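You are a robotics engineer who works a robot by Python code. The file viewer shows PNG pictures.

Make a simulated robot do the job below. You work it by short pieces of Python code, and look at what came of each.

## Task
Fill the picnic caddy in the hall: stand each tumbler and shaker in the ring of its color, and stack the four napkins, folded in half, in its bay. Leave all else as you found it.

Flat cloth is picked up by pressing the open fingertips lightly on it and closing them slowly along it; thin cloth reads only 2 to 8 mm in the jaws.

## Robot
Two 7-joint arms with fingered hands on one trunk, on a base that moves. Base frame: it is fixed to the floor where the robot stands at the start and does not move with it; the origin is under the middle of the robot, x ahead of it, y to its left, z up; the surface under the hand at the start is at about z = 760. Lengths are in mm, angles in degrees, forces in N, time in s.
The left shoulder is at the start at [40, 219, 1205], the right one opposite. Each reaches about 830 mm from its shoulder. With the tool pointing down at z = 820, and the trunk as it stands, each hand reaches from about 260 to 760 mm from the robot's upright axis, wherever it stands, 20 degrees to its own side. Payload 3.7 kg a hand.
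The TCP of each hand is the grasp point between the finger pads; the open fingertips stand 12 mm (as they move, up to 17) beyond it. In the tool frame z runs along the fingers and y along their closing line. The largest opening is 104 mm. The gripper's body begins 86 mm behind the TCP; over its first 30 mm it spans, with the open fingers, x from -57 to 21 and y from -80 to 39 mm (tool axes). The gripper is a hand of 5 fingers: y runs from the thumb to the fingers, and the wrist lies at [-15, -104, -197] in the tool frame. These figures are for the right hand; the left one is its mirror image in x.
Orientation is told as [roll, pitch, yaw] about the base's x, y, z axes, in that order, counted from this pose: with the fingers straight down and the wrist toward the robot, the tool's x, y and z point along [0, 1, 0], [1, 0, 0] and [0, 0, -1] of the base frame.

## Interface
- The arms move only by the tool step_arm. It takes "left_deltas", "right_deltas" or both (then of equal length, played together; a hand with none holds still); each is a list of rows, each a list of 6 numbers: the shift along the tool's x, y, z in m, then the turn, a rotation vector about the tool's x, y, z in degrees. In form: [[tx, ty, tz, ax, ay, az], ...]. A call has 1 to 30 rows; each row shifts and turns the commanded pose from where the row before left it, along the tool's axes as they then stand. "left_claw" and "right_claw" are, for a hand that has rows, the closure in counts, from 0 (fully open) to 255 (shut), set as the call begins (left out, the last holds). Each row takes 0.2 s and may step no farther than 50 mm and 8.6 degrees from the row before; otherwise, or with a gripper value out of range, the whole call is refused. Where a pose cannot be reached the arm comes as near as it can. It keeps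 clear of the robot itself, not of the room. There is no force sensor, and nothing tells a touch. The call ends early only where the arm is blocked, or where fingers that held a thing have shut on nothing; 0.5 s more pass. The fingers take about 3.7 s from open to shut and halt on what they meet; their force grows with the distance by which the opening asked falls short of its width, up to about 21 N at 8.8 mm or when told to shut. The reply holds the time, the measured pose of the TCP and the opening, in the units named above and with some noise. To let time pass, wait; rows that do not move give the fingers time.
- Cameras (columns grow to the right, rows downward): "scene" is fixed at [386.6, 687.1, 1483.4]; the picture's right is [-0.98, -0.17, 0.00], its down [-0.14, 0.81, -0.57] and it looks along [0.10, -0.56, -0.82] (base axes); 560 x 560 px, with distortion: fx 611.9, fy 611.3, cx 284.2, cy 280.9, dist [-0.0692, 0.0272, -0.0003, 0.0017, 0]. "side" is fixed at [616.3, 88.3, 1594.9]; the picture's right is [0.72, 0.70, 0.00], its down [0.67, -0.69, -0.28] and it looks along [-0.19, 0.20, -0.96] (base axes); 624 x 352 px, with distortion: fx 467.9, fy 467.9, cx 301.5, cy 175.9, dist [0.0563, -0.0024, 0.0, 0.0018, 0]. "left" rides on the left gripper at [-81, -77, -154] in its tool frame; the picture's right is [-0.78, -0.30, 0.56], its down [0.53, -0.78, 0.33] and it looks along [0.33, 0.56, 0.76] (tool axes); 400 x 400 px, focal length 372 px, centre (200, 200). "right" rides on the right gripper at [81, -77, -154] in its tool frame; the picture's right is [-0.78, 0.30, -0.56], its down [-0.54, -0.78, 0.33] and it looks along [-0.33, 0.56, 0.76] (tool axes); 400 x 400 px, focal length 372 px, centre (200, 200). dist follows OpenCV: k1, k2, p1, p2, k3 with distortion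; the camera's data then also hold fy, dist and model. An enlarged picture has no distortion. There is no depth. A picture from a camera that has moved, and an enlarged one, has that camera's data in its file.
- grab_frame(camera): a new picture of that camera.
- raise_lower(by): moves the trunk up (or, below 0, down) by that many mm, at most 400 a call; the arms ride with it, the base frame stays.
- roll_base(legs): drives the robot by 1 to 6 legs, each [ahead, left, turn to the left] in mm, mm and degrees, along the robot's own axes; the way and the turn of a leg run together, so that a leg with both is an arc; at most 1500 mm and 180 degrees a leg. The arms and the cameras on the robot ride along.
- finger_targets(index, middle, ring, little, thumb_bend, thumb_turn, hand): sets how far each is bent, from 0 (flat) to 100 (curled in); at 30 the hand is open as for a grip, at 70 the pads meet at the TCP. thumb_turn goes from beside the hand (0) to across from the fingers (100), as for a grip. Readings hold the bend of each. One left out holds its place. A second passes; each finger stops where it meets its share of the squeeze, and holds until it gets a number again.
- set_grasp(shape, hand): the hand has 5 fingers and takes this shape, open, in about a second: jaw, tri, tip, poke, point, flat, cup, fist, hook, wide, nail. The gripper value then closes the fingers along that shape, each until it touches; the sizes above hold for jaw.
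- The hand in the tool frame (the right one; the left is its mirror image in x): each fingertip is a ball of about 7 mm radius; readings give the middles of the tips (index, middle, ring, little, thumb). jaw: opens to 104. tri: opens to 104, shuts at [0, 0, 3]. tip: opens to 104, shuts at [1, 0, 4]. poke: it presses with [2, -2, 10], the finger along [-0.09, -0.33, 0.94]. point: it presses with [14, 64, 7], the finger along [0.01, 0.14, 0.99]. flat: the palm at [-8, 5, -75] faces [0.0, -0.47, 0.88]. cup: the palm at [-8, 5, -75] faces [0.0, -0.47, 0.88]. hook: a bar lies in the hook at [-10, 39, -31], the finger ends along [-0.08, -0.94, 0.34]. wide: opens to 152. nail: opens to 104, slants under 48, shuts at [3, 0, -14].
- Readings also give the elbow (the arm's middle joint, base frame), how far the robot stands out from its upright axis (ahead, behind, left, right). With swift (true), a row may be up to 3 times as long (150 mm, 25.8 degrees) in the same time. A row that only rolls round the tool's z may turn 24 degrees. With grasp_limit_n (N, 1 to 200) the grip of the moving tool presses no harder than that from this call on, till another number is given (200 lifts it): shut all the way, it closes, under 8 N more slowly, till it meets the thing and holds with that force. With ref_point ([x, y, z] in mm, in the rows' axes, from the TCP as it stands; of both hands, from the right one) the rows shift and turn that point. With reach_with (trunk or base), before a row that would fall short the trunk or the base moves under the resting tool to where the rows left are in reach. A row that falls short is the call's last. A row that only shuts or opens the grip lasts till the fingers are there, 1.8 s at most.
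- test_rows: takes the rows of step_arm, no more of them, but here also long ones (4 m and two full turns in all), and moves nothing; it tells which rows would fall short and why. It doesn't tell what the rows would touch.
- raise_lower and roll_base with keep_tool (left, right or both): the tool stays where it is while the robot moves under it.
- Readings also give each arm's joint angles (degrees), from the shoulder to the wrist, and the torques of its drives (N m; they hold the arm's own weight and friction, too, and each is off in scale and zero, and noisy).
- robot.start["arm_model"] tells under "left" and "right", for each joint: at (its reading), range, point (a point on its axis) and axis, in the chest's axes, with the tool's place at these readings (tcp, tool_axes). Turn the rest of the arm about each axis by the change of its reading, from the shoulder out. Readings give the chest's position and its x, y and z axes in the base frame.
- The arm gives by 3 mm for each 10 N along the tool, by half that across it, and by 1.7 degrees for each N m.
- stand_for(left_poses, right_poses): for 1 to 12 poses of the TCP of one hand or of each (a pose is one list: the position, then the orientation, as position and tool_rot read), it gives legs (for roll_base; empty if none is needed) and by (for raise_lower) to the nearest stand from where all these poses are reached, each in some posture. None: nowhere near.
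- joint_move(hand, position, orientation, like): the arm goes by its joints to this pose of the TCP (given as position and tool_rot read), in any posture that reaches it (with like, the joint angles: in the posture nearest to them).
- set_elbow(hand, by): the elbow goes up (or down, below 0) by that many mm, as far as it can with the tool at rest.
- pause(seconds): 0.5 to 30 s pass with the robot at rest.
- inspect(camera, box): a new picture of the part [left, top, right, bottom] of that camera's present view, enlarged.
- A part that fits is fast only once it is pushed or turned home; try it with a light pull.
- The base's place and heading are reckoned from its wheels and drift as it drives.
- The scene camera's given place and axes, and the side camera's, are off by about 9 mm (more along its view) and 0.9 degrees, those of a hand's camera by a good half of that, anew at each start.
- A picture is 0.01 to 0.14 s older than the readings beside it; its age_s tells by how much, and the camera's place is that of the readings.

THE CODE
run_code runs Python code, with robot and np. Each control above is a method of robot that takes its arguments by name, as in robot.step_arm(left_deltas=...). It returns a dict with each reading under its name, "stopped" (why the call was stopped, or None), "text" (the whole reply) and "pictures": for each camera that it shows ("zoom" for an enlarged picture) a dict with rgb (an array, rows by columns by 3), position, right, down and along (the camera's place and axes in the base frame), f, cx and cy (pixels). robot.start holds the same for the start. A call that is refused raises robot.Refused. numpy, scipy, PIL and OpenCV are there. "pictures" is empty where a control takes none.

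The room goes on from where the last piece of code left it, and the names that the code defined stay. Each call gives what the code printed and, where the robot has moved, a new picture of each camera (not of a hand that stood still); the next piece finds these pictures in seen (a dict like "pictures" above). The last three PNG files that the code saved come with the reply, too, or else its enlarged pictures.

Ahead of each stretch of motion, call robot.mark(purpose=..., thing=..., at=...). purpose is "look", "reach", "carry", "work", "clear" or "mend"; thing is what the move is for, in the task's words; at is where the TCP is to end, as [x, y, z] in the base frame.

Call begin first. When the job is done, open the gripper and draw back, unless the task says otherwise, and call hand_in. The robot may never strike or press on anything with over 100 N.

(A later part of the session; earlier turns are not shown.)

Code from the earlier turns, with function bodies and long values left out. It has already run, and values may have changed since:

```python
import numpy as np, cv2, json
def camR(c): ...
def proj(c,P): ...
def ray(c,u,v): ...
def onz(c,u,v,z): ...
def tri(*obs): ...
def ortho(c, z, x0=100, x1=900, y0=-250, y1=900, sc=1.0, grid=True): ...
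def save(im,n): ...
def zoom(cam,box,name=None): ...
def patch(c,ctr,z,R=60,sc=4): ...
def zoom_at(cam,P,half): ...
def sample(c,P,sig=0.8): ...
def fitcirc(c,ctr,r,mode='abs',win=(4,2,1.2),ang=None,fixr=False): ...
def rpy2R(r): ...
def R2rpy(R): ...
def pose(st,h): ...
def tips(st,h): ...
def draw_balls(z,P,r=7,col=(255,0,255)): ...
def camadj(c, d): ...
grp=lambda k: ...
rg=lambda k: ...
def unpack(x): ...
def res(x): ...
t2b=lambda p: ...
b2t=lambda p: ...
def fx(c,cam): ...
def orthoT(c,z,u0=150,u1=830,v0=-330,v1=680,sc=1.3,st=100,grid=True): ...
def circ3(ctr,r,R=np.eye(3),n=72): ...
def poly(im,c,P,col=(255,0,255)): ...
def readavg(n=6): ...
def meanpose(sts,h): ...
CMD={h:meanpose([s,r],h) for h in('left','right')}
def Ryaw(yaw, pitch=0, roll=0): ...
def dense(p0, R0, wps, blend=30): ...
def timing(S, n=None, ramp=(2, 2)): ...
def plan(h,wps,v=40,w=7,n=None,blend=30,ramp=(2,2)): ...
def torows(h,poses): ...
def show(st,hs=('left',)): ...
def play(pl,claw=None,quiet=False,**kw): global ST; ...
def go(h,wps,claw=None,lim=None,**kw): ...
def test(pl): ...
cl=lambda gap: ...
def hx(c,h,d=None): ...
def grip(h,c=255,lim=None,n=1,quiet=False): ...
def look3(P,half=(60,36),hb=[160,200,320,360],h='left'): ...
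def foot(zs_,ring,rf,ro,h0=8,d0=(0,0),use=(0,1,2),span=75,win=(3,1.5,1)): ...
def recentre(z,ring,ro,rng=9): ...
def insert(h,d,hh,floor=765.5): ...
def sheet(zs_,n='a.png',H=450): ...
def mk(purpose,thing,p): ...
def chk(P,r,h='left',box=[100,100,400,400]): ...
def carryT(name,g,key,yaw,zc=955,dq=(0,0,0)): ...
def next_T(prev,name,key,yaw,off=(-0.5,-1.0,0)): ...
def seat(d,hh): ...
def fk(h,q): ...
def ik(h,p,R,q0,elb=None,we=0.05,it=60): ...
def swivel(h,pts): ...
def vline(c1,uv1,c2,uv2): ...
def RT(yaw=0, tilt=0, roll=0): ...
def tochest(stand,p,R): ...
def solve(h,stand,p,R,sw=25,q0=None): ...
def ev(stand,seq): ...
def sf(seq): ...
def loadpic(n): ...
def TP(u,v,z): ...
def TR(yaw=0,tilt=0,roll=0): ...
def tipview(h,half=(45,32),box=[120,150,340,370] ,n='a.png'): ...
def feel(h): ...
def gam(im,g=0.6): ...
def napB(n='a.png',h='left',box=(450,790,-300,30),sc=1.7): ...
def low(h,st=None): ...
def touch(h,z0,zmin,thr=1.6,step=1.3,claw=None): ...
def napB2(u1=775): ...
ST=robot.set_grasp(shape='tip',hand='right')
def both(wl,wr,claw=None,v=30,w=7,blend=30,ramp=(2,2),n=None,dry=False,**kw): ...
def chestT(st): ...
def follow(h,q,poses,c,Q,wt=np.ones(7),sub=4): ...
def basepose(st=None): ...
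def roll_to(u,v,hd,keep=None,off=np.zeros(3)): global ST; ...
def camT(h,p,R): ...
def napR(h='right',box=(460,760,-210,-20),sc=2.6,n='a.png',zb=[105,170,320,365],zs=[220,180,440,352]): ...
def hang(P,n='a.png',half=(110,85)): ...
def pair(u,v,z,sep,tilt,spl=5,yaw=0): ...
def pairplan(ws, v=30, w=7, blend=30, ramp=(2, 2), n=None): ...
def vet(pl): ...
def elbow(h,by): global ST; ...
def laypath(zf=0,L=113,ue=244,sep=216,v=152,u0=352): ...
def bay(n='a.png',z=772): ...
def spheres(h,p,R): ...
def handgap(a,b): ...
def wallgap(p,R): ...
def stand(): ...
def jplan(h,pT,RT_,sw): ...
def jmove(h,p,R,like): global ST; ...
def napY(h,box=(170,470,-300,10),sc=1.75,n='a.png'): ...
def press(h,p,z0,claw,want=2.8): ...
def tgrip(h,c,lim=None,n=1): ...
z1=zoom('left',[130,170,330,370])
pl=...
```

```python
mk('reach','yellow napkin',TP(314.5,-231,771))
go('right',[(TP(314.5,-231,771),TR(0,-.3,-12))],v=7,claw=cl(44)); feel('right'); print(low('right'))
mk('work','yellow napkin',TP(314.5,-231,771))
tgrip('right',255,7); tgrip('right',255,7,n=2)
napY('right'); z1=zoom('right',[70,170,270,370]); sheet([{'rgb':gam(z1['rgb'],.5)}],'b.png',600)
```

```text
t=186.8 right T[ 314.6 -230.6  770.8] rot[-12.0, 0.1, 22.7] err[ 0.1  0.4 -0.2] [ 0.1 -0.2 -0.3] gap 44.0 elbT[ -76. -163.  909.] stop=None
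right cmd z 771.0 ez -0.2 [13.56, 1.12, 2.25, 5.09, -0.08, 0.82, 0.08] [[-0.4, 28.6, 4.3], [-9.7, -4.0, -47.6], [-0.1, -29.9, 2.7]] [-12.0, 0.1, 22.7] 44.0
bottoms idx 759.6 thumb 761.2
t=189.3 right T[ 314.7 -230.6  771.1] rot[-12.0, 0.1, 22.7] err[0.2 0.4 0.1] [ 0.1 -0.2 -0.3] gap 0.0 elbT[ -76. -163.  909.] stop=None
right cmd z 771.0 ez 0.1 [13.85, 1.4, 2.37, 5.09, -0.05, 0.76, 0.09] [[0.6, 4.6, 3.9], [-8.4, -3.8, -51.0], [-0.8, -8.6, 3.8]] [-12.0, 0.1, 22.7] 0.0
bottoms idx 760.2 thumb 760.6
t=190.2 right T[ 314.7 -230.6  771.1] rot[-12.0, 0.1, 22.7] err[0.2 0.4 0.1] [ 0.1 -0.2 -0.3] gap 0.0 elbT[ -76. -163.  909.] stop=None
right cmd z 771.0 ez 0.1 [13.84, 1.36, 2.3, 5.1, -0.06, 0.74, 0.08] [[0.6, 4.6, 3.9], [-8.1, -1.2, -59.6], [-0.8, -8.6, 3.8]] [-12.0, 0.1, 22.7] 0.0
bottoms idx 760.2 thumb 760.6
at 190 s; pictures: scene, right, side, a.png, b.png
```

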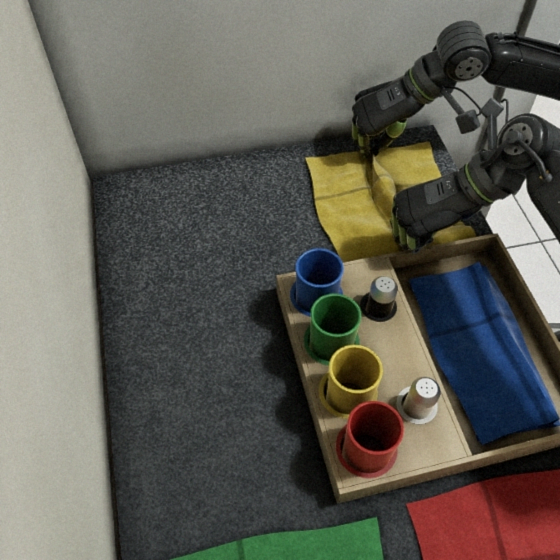

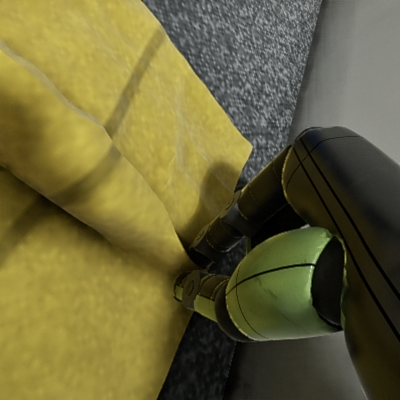

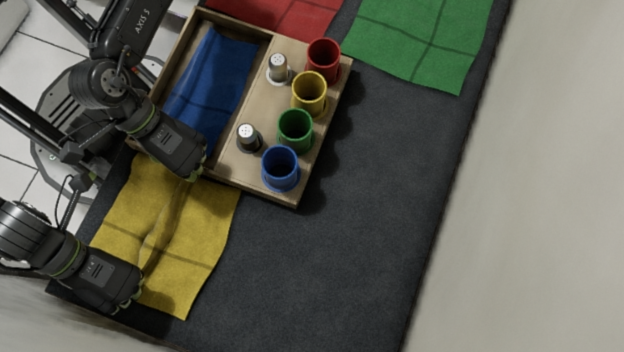

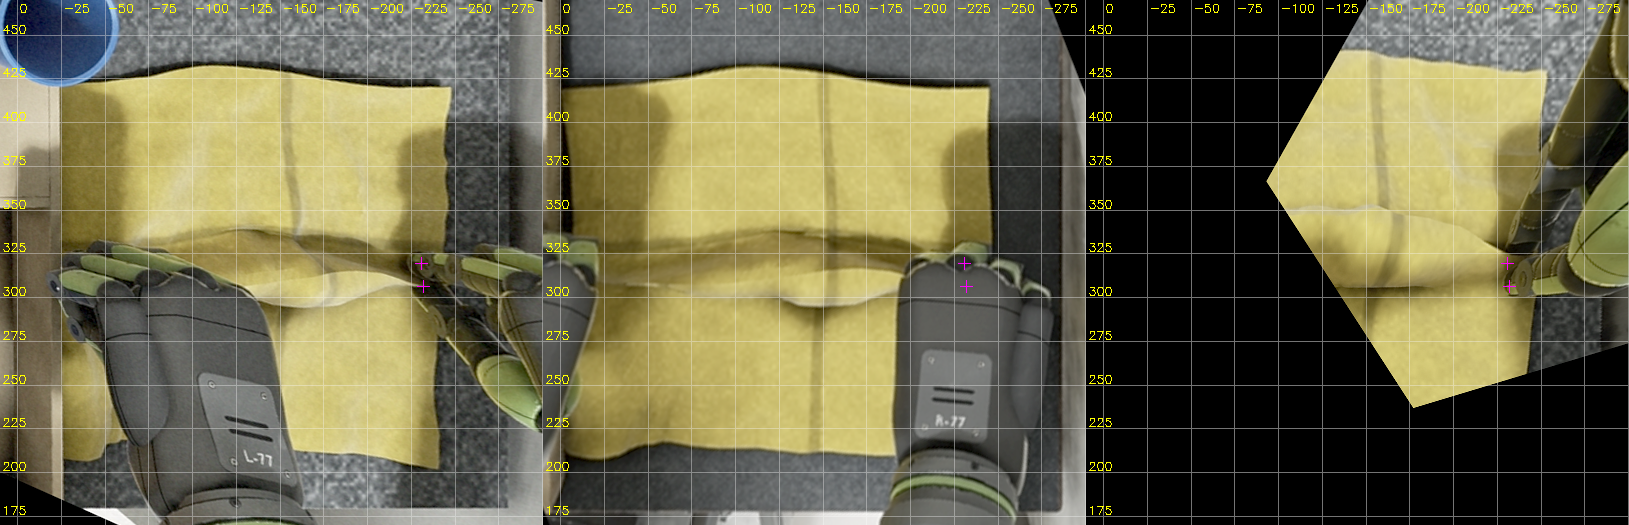

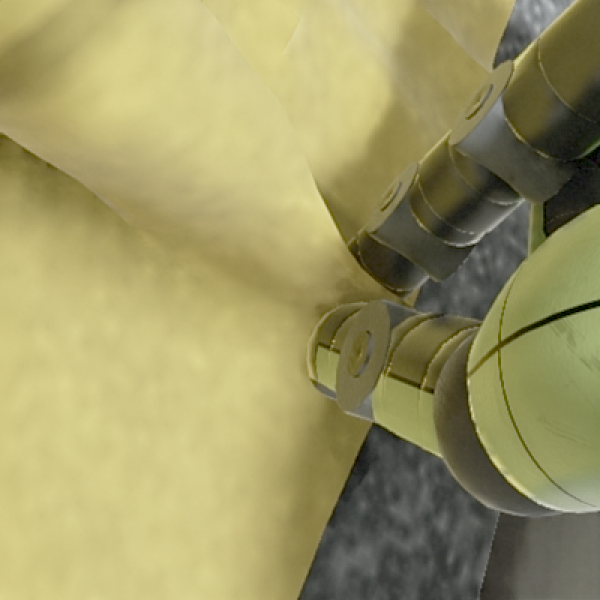

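```python
from PIL import Image
ims=[]
for c in ['right','left','side','scene']:
    r=robot.grab_frame(camera=c); p=list(r['pictures'].values())[0]; ims.append(p['rgb'])
W=Image.new('RGB',(1400,960))
W.paste(Image.fromarray(ims[0]).resize((600,600)),(0,0)); W.paste(Image.fromarray(ims[1]).resize((400,400)),(600,0))
W.paste(Image.fromarray(ims[2]),(0,600)); W.paste(Image.fromarray(ims[3]),(700,400))
W.save('all.png')
```

```text
at 190 s; pictures: all.png
```

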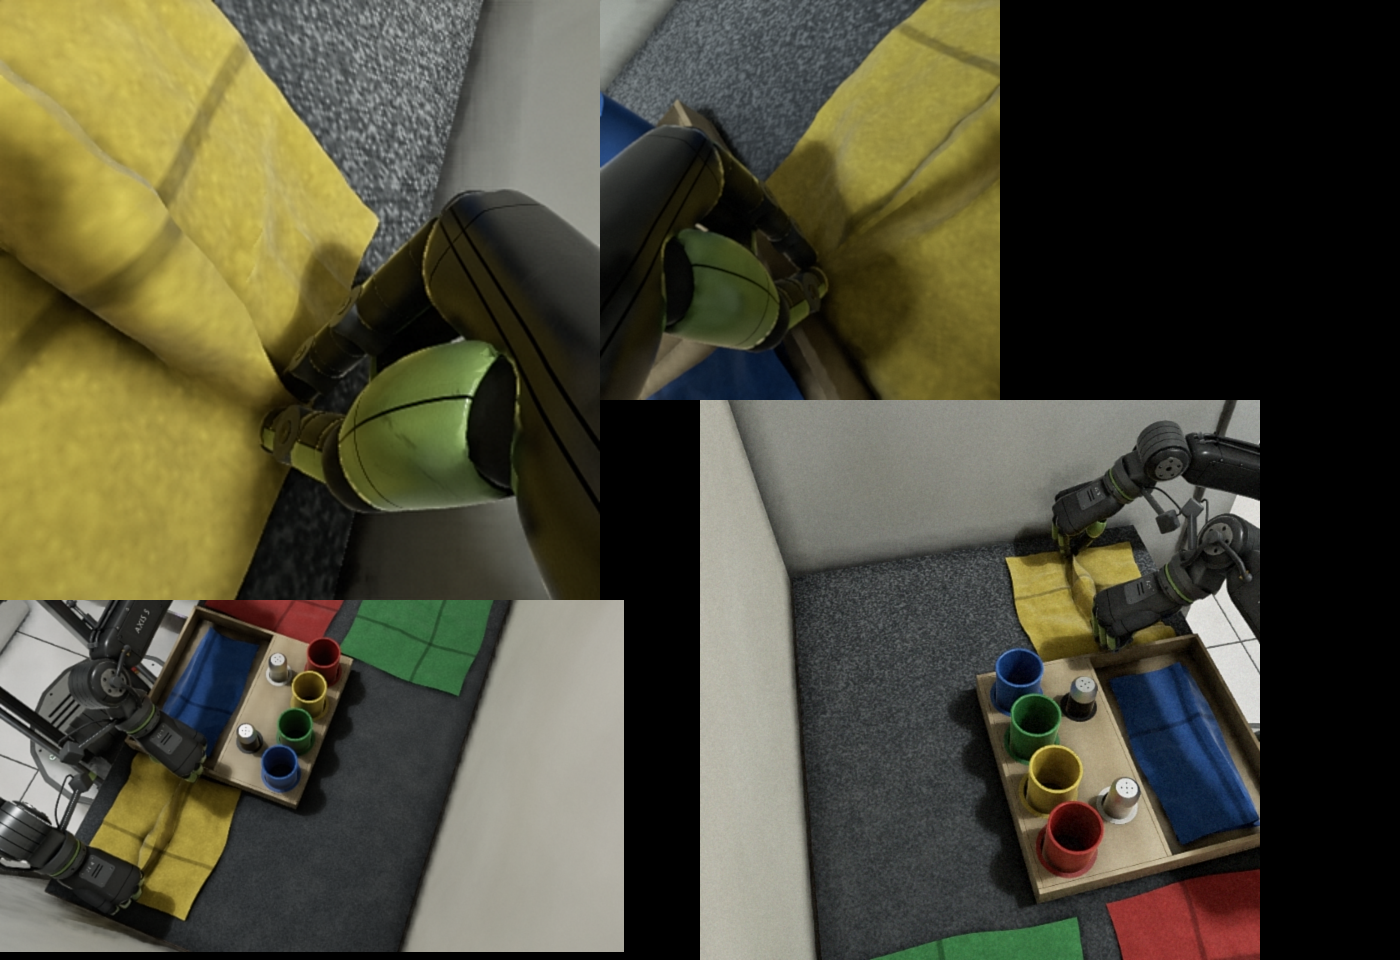

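```python
tipview('right'); print(low('right'), b2t(tips(ST,'right')[[0,4]]).round(1))
napY('right',n='b.png')
```

```text
bottoms idx 760.2 thumb 760.6 [[ 319.3 -230.8  767.2]
 [ 306.1 -232.1  767.6]]
at 190 s; pictures: a.png, b.png
```

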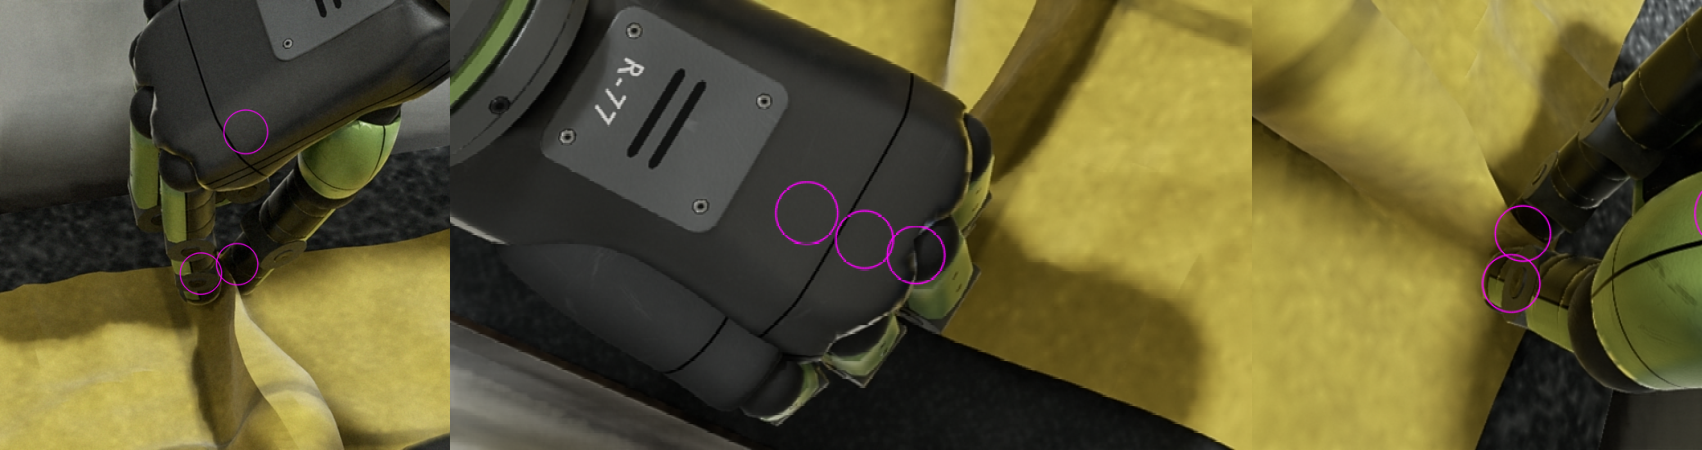

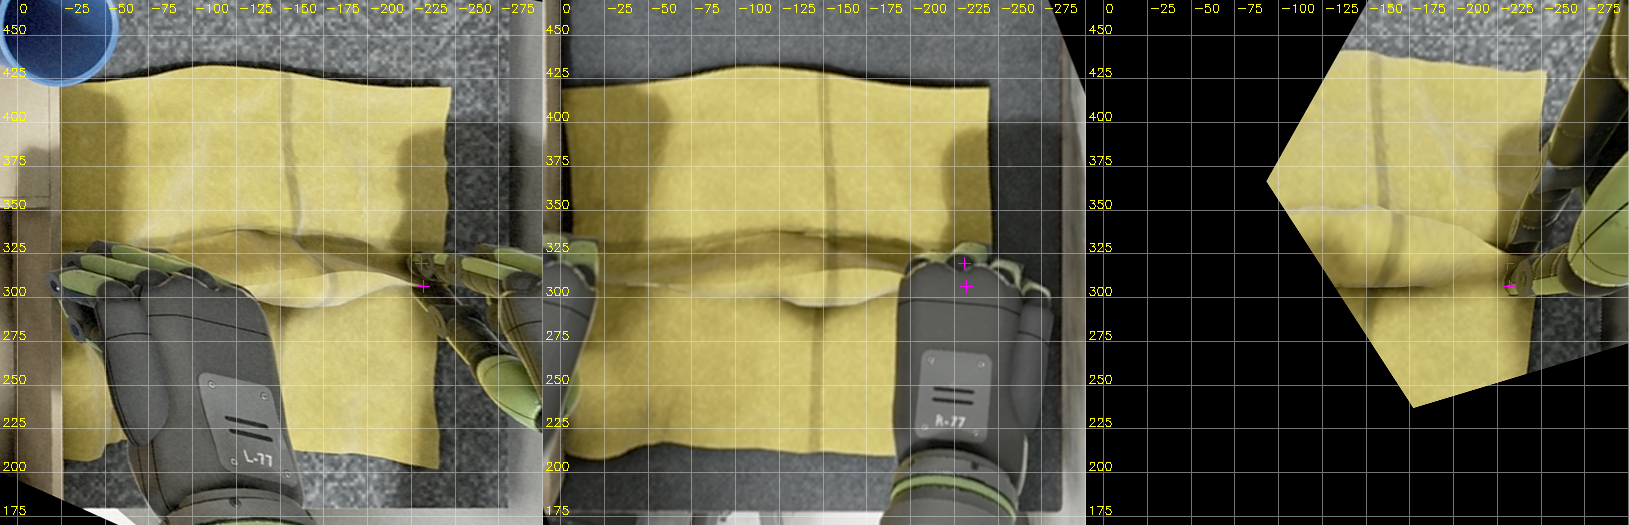

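```python
p,R=CMD['right']; print(b2t(p))
q=TP(314.5,-230,787)
mk('work','yellow napkin',q)
try: go('right',[(q,None)],claw=255,lim=7,v=6,ramp=(1,1))
except RuntimeError: CMD['right']=pose(ST,'right')
feel('right'); tipview('right'); napY('right',n='b.png')
```

```text
[ 314.5 -231.   771. ]
t=191.5 right T[ 315.  -229.6  786.9] rot[-12.0, 0.1, 22.8] err[ 0.5  0.4 -0.1] [ 0.1 -0.2 -0.2] gap 0.0 elbT[ -72. -166.  911.] stop=None
right cmd z 787.0 ez -0.1 [13.49, 1.35, 2.35, 5.14, -0.08, 0.68, 0.16] [[0.6, 4.6, 3.9], [-8.1, -1.2, -59.6], [-0.8, -8.6, 3.8]] [-12.0, 0.1, 22.8] 0.0
at 192 s; pictures: scene, right, side, a.png, b.png
```

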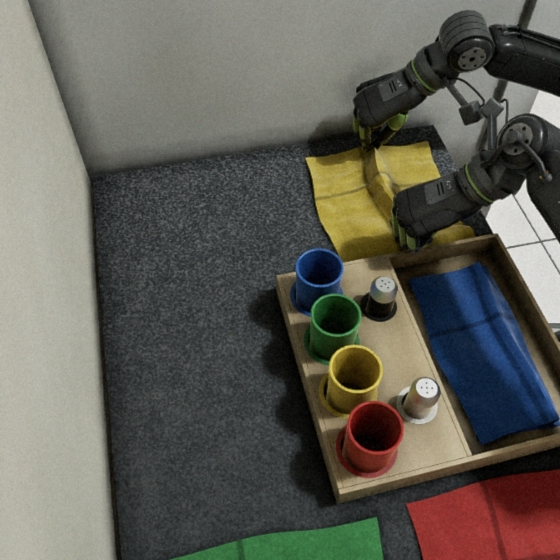

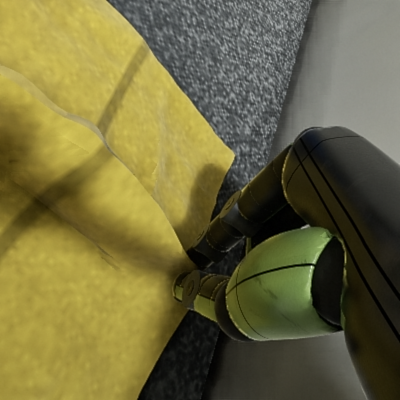

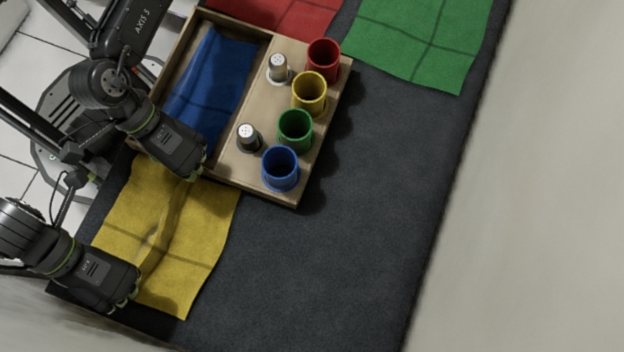

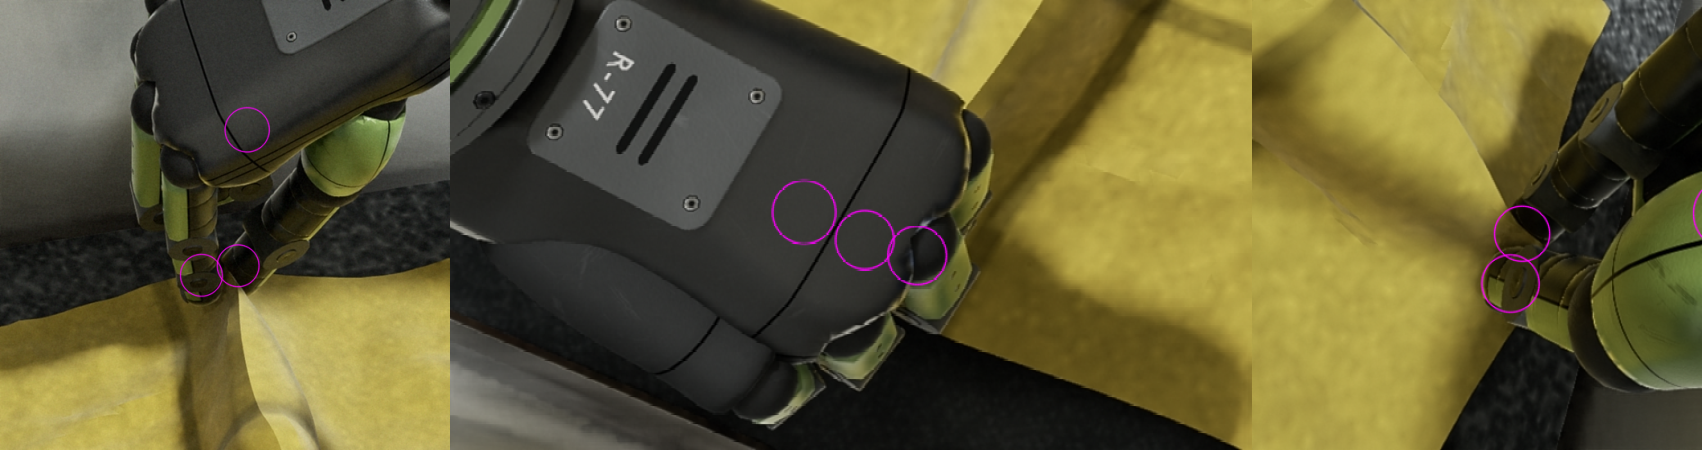

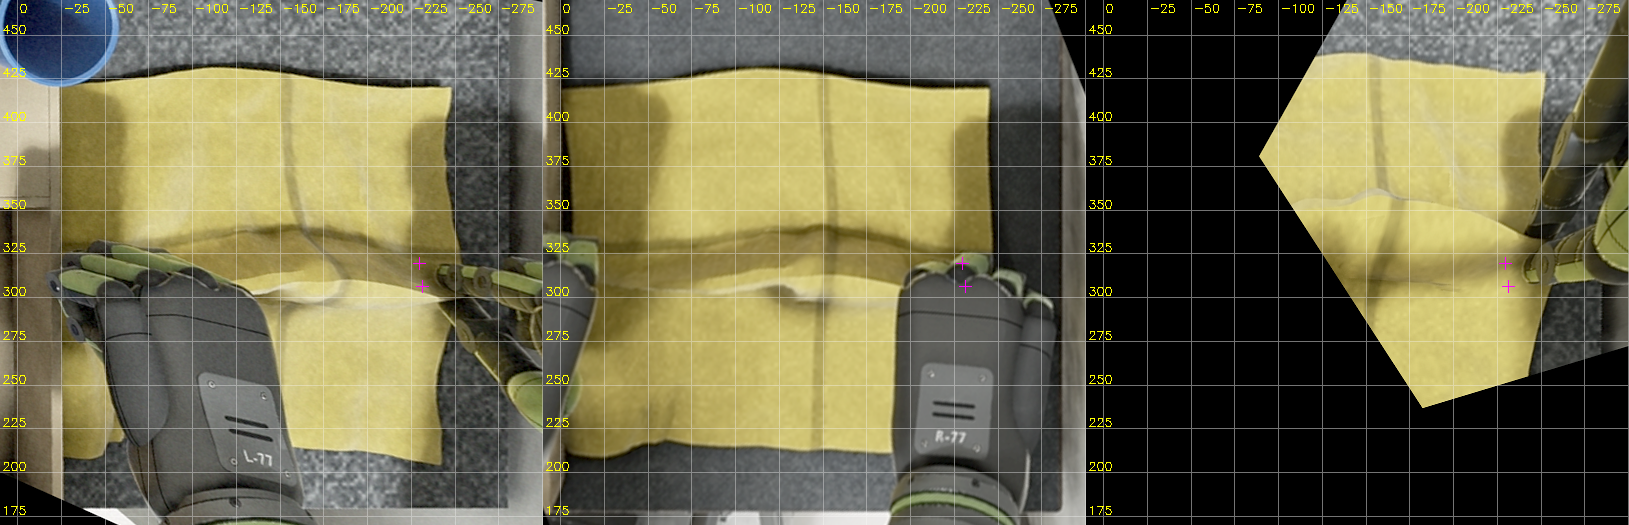

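```python
wl=[(TP(321,-14,830),TR(-13,2)),(TP(321,-2,880),TR(-10,8)),(TP(322,22,935),TR(-6,14))]
wr=[(TP(316,-227,828),TR(1,2,-10)),(TP(319,-217,880),TR(3,8,-6)),(TP(322,-194,935),TR(5,14,0))]
pl=both(wl,wr,dry=True,v=16,blend=25)
print(len(pl['left']),vet(pl))
print('hand',[round(handgap(a,b)) for a,b in zip(pl['left'],pl['right'])])
print('wall',[round(wallgap(*b)) for b in pl['right']])
print('dz',[round(a[0][2]-b[0][2]) for a,b in zip(pl['left'],pl['right'])])
```

```text
left elbow v [312, 315, 317, 319, 321, 323, 325, 327, 328, 330, 331, 332] end [ 216.  332. 1020.] minz 991.0 margin 9 j6
right elbow v [-169, -171, -174, -176, -178, -179, -180, -181, -181, -181, -181, -181] end [ -52. -181.  919.] minz 910.0 margin 30 j4
sep [212.4, 212.8, 213.4, 214.0, 214.6, 215.2, 215.7, 216.0, 216.1, 216.0, 216.0, 216.0] cam 49.0
['every row is in reach']
12 True
hand [5, 6, 8, 10, 13, 15, 18, 21, 25, 28, 31, 32]
wall [15, 15, 14, 12, 9, 7, 5, 3, 2, 1, 0, 0]
dz [7, 6, 6, 5, 4, 3, 3, 2, 1, 1, 0, 0]
at 192 s; pictures: scene, side
```

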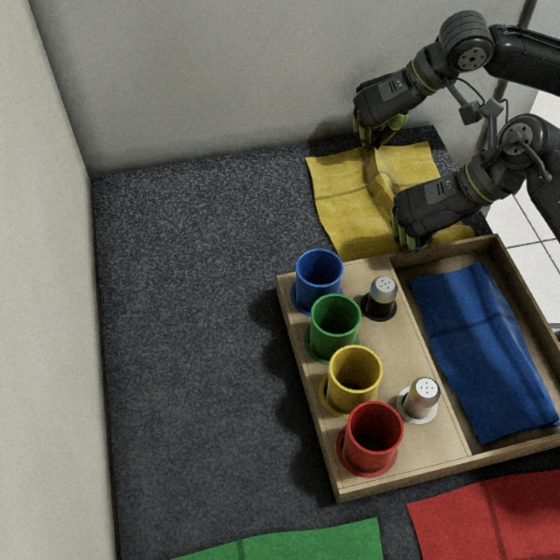

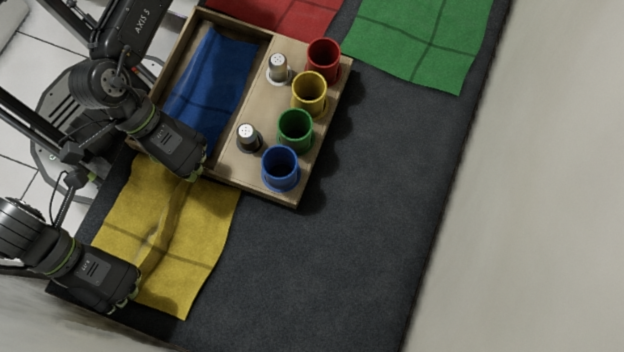

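```python
wl=[(TP(321,-15,830),TR(-14,2)),(TP(321,-10,885),TR(-14,7)),(TP(322,4,925),TR(-12,11)),(TP(323,30,938),TR(-9,14))]
wr=[(TP(316,-228,828),TR(0,2,-11.5)),(TP(319,-225,885),TR(0,7,-10)),(TP(321,-212,925),TR(1,11,-7)),(TP(323,-186,938),TR(3,14,-3))]
pl=both(wl,wr,dry=True,v=16,blend=25)
ok=vet(pl)
hg=[round(handgap(a,b)) for a,b in zip(pl['left'],pl['right'])]; wg=[round(wallgap(*b)) for b in pl['right']]
print(hg,wg)
if ok and min(hg)>=5 and min(wg)>=10:
    mk('carry','yellow napkin',wr[-1][0])
    try: play(pl,{'left':255,'right':255},grasp_limit_n=7)
    except RuntimeError:
        for h in CMD: CMD[h]=pose(ST,h)
    hang(TP(322,-80,880))
```

```text
left elbow v [313, 315, 317, 319, 321, 322, 324, 326, 328, 332, 338, 345, 347] end [ 218.  347. 1023.] minz 991.0 margin 12 j6
right elbow v [-169, -170, -172, -173, -175, -176, -177, -178, -178, -177, -174, -171, -169] end [ -49. -169.  916.] minz 910.0 margin 28 j4
sep [212.4, 212.7, 213.1, 213.6, 214.1, 214.6, 215.3, 215.9, 216.3, 216.6, 216.5, 216.2, 216.0] cam 49.0
['every row is in reach']
[5, 6, 8, 9, 11, 13, 15, 16, 18, 20, 23, 26, 27] [15, 15, 16, 16, 16, 17, 17, 17, 17, 18, 20, 22, 24]
t=194.7 left T[322.9  30.2 937.1] rot[-0.2, -13.8, 14.0] err[-0.1  0.2 -0.9] [-0.2  0.1 -0. ] gap 8.1 elbT[ 218.  349. 1024.] stop=None
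t=194.7 right T[ 323.5 -186.3  937.8] rot[-2.9, -13.9, 26.1] err[ 0.5 -0.3 -0.2] [0.  0.1 0.1] gap 0.0 elbT[ -52. -174.  920.] stop=None
at 195 s; pictures: scene, right, left, side, a.png
```

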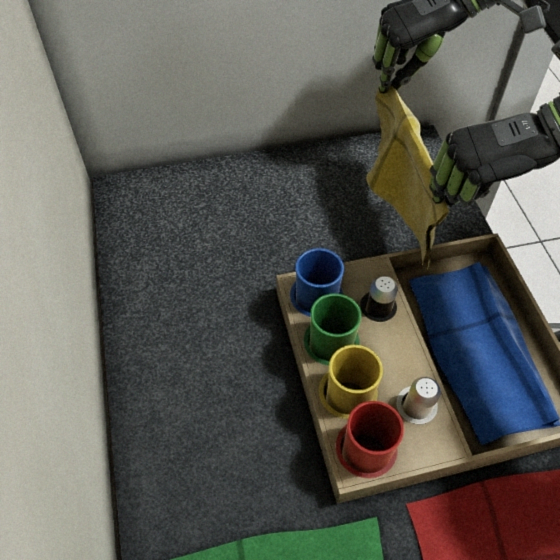

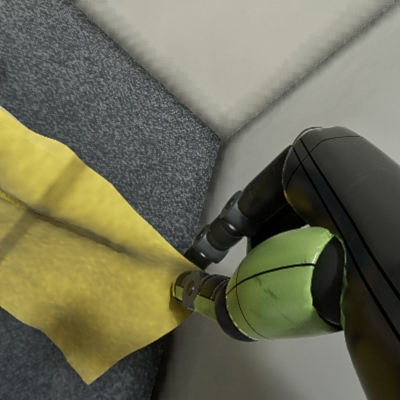

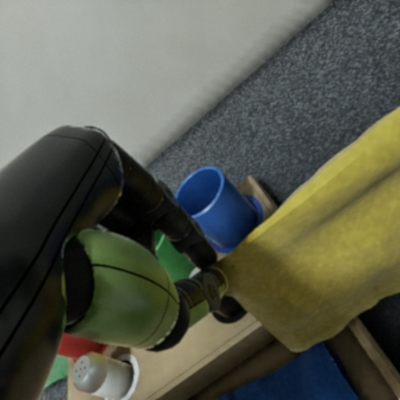

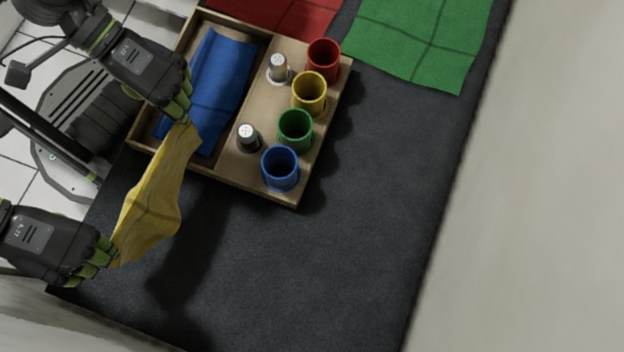

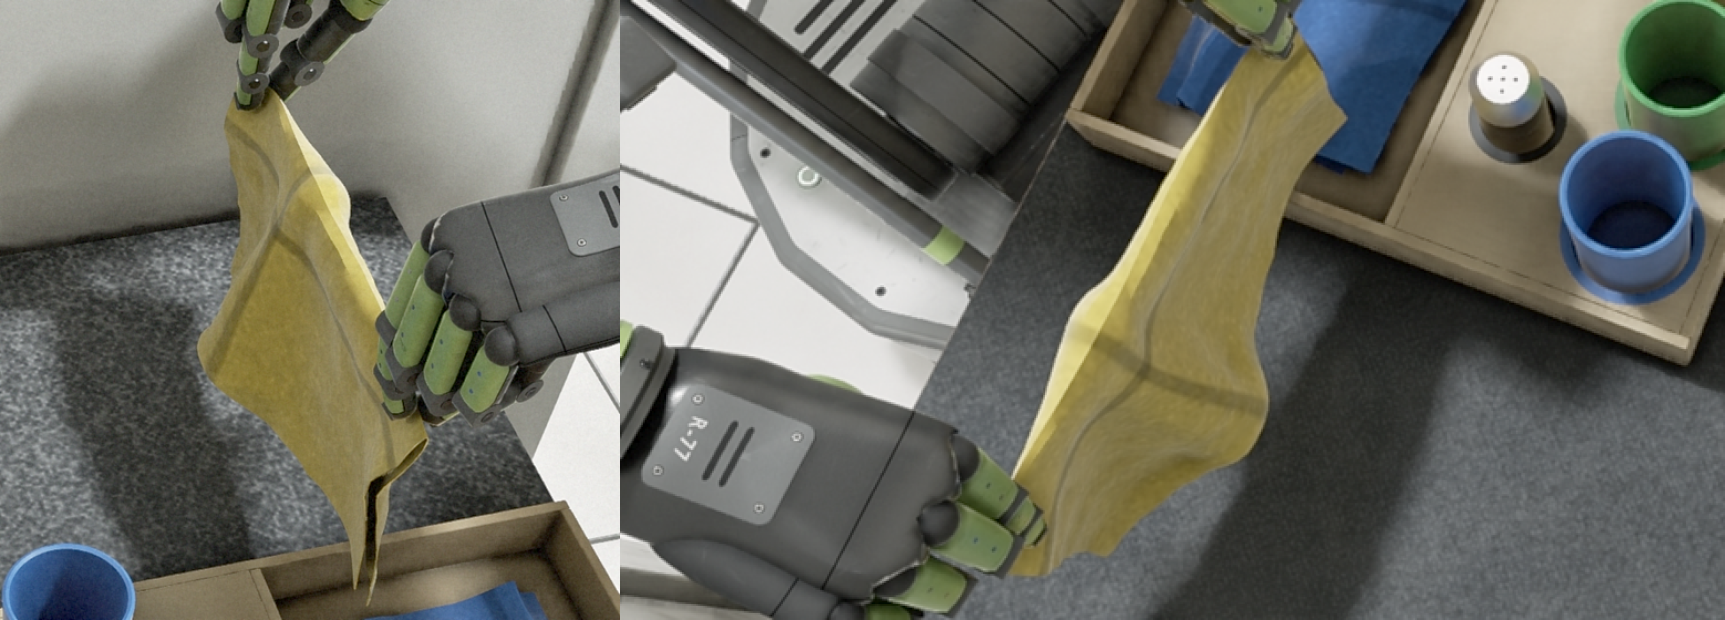

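```python
zs=hang(TP(322,-80,880))
A=fx(zs[0],'scene'); B=fx(zs[1],'side'); ka=A['rgb'].shape[0]/620; kb=B['rgb'].shape[0]/620
def T2(a,b):
    P,e=tri((A,a[0]*ka,a[1]*ka),(B,(b[0]-620)*kb,b[1]*kb)); return b2t(P).round(),e
print('far left corner',T2((356,588),(1345,118)))
print('far flute',T2((207,372),(1266,405)))
print('cross',T2((275,224),(1143,368)))
print('top left end',T2((426,442),(1300,35)))
rz=hx(zoom('right',[0,0,400,400]),'right'); lz=hx(zoom('left',[0,0,400,400]),'left')
print(b2t(tips(ST,'left')[[0,4]]).round(),b2t(tips(ST,'right')[[0,4]]).round())
za,zc=bay('b.png',z=775)
```

```text
far left corner (array([332.,  44., 818.]), [0.0, 0.0])
far flute (array([363., -98., 831.]), [1.6, 1.6])
cross (array([ 336., -110.,  916.]), [1.1, 1.1])
top left end (array([328.,  45., 922.]), [5.9, 5.9])
[[331.  28. 936.]
 [317.  31. 934.]] [[ 329. -186.  935.]
 [ 317. -188.  932.]]
at 195 s; pictures: a.png, b.png
```

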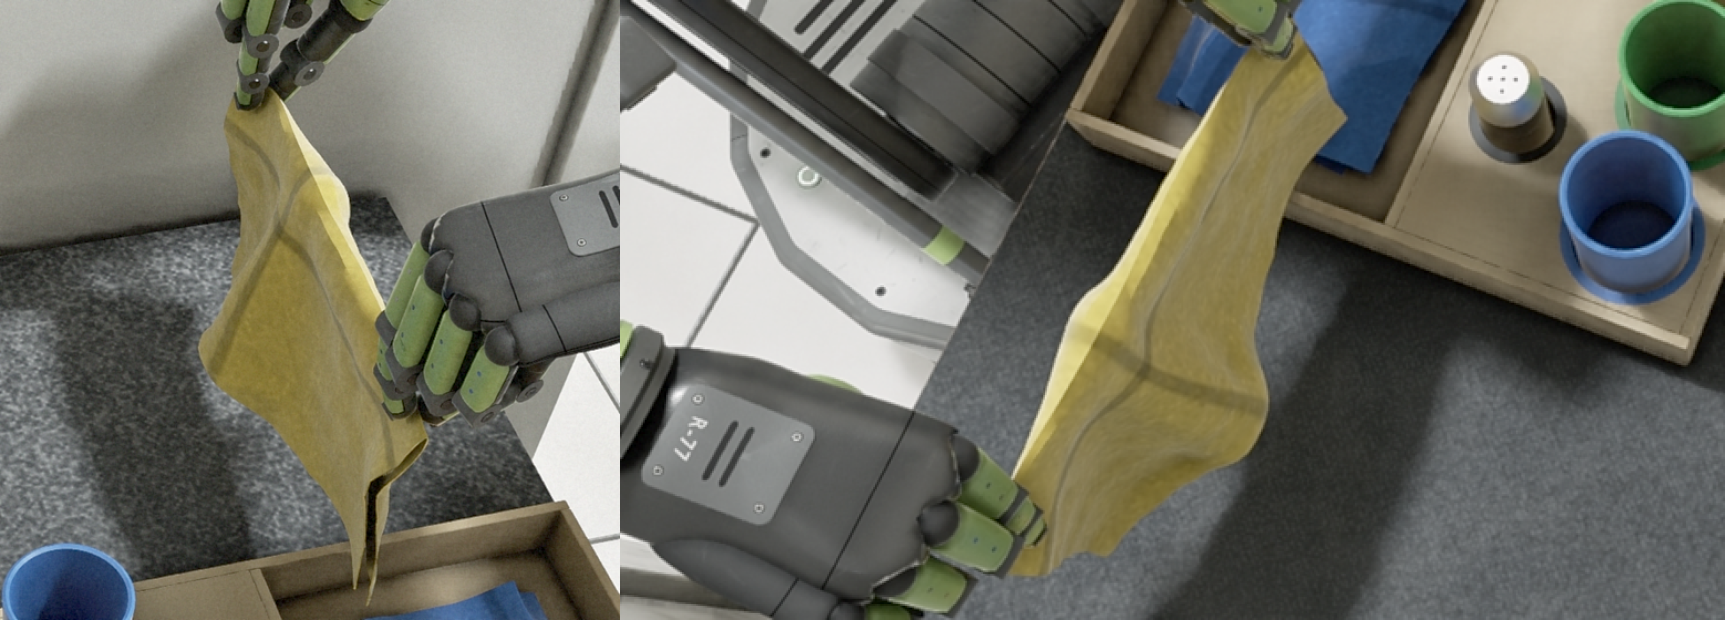

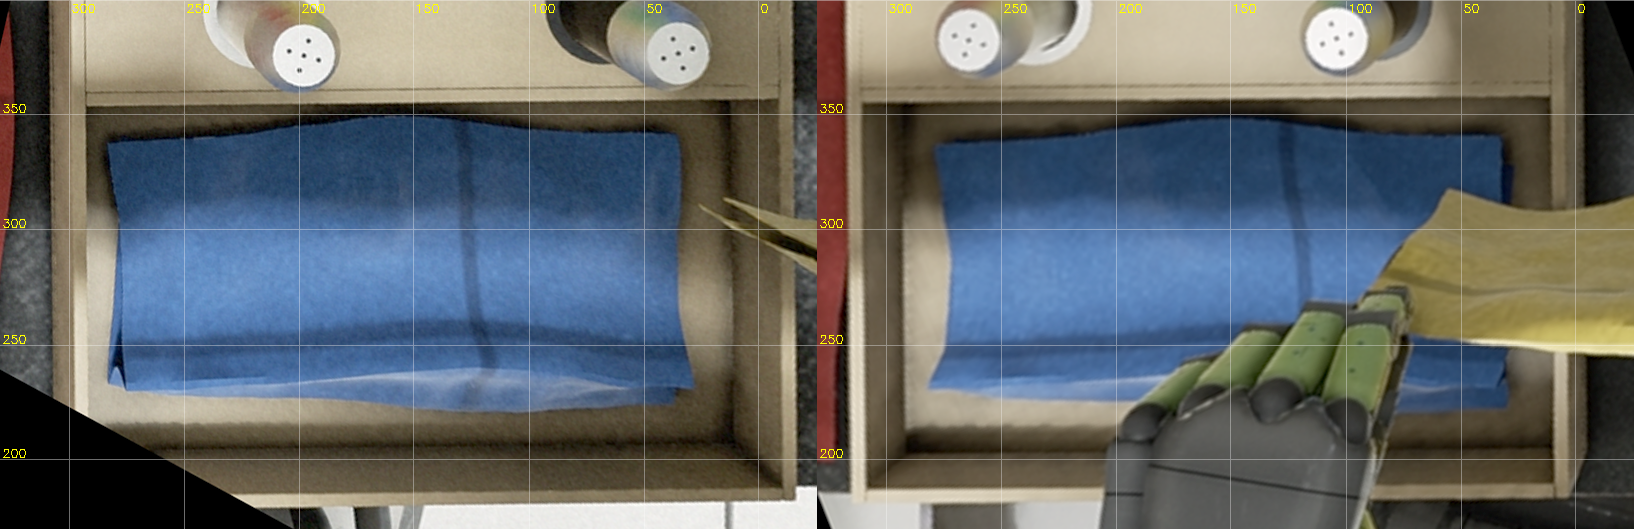

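```python
A=fx(zoom_at('scene',TP(322,-100,880),80),'scene'); B=fx(zoom_at('side',TP(322,-100,880),75),'side')
sheet([{'rgb':gam(A['rgb'],.7)},{'rgb':gam(B['rgb'],.7)}],'a.png',700)
sheet([{'rgb':gam(lz['rgb'],.7)},{'rgb':gam(rz['rgb'],.7)}],'b.png',700)
print(A['rgb'].shape,B['rgb'].shape,lz['rgb'].shape)
k=rz['rgb'].shape[0]/400
d=ray(rz,88*k,384*k); p=np.array(rz['position'])
for zz in (812,818,825): print(b2t(p+d*(zz-p[2])/d[2]).round())
d=ray(lz,294*k,352*k); p=np.array(lz['position'])
for zz in (808,812,818,825): print(b2t(p+d*(zz-p[2])/d[2]).round())
```

```text
(560, 560, 3) (350, 624, 3) (400, 400, 3)
[ 299. -205.  812.]
[ 297. -203.  818.]
[ 295. -200.  825.]
[324.  47. 808.]
[322.  46. 812.]
[319.  45. 818.]
[316.  43. 825.]
at 195 s; pictures: a.png, b.png
```

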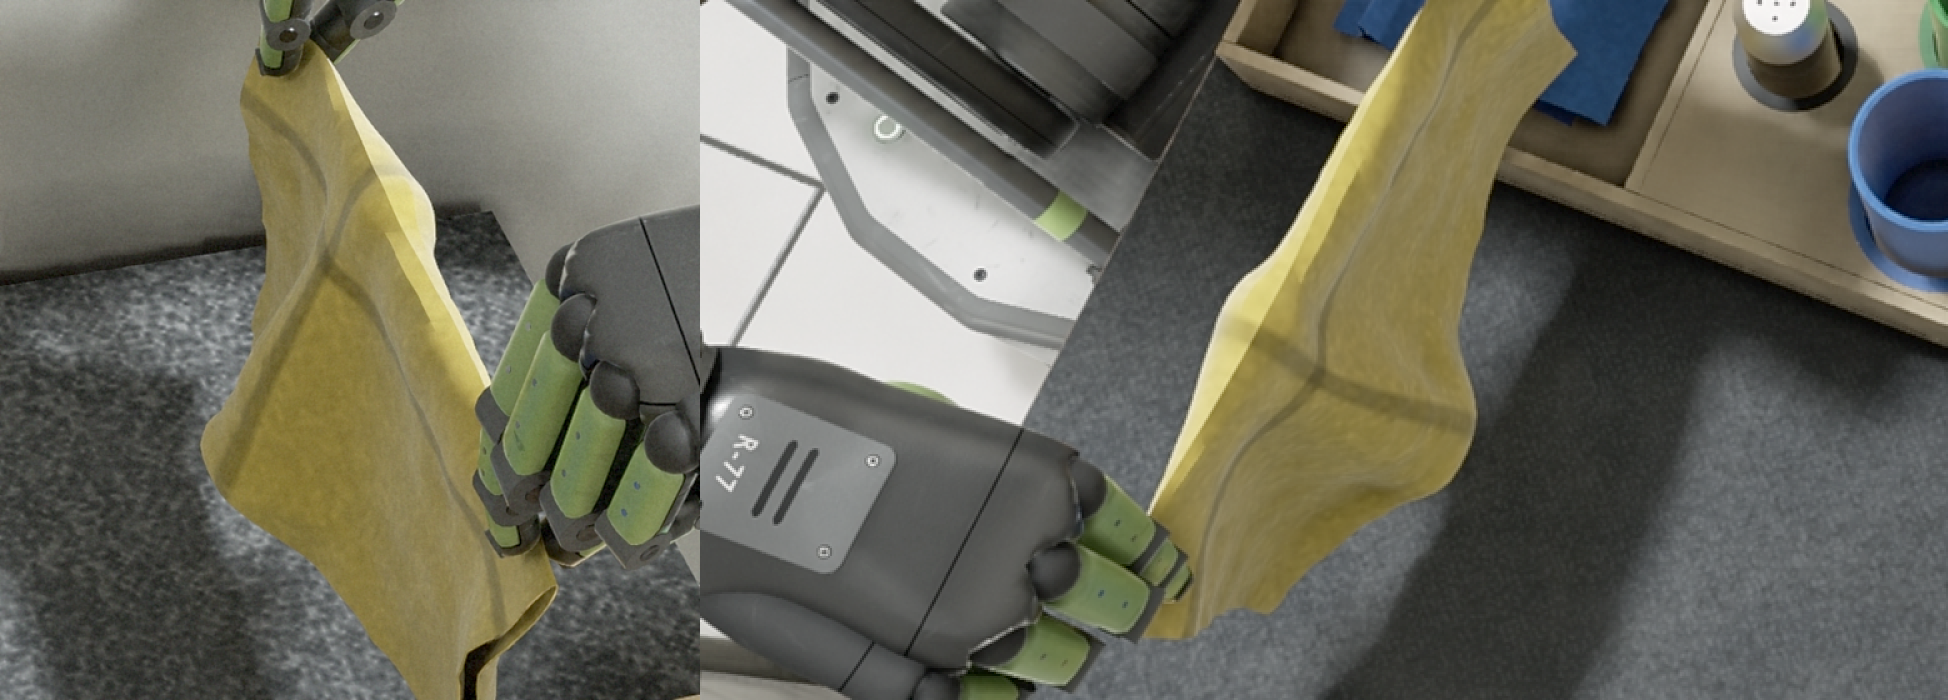

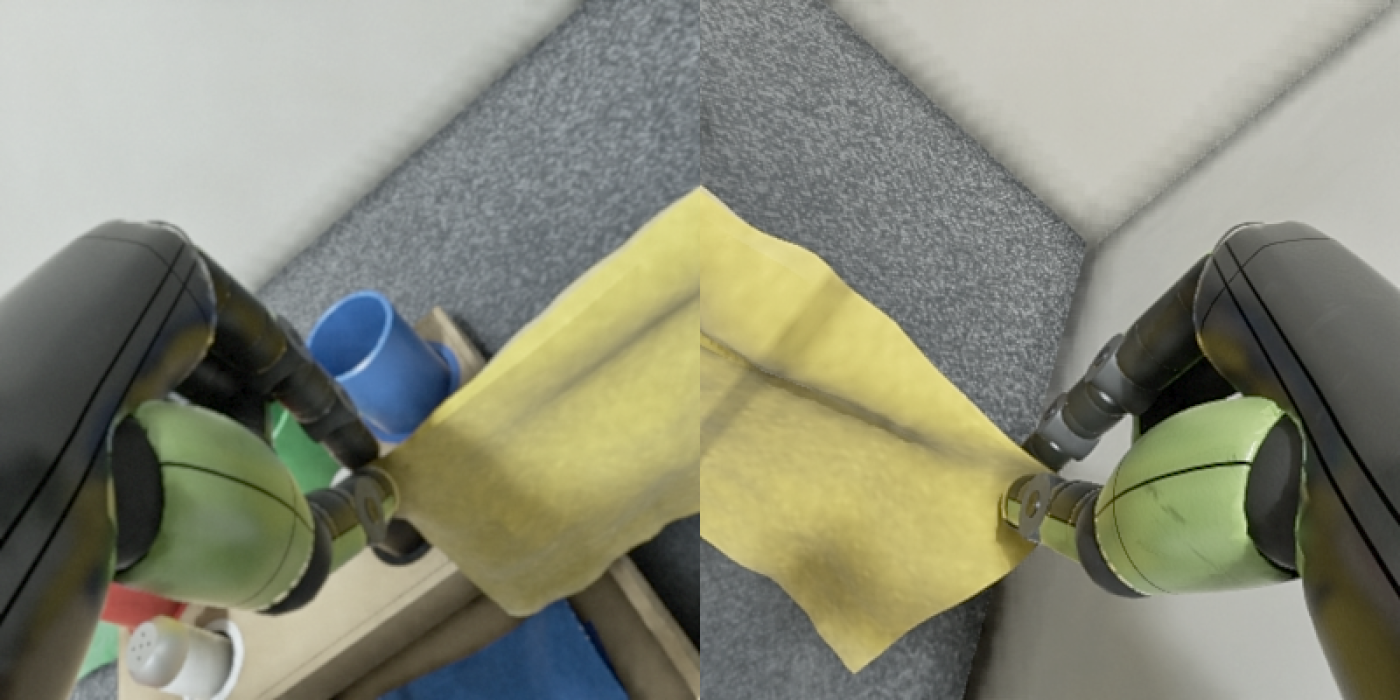

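```python
ws=[(324,20,938,216.5,16,6),(330,115,930,217,19,5),(345,154,912,217,20,5)]
pl=pairplan(ws,v=24,blend=40)
ok=vet(pl); hg=[round(handgap(a,b)) for a,b in zip(pl['left'],pl['right'])]; wg=[round(wallgap(*b)) for b in pl['right']]
print(hg,wg)
if ok and min(hg)>=10 and min(wg)>=10:
    mk('carry','yellow napkin',pl['right'][-1][0])
    try: play(pl,{'left':255,'right':255},grasp_limit_n=7)
    except RuntimeError:
        for h in CMD: CMD[h]=pose(ST,h)
    hang(TP(330,152,850))
```

```text
left elbow v [354, 371, 394, 417, 440, 465, 491, 516, 540, 561, 575, 580] end [ 132.  580. 1083.] minz 1023.0 margin 8 j4
right elbow v [-173, -164, -152, -141, -129, -114, -99, -84, -70, -56, -47, -44] end [-58. -44. 903.] minz 901.0 margin 14 j2
sep [216.1, 216.2, 216.4, 216.5, 216.5, 216.5, 216.6, 217.0, 217.0, 217.0, 217.0, 217.0] cam 72.0
['every row is in reach']
[28, 29, 31, 33, 36, 35, 34, 34, 33, 33, 33, 33] [30, 44, 63, 82, 101, 124, 148, 171, 194, 216, 232, 238]
t=198.8 left T[344.7 262.9 910.9] rot[-0.2, -19.7, 18.1] err[-0.3  0.4 -1.1] [-0.3  0.2  0. ] gap 8.1 elbT[ 134.  581. 1082.] stop=None
t=198.8 right T[345.8  45.4 912.9] rot[0.3, -19.8, 27.7] err[ 0.8 -0.1  0.9] [ 0.2  0.3 -0.2] gap 0.0 elbT[  -8. -168.  935.] stop=None
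at 199 s; pictures: scene, right, left, side, a.png
```

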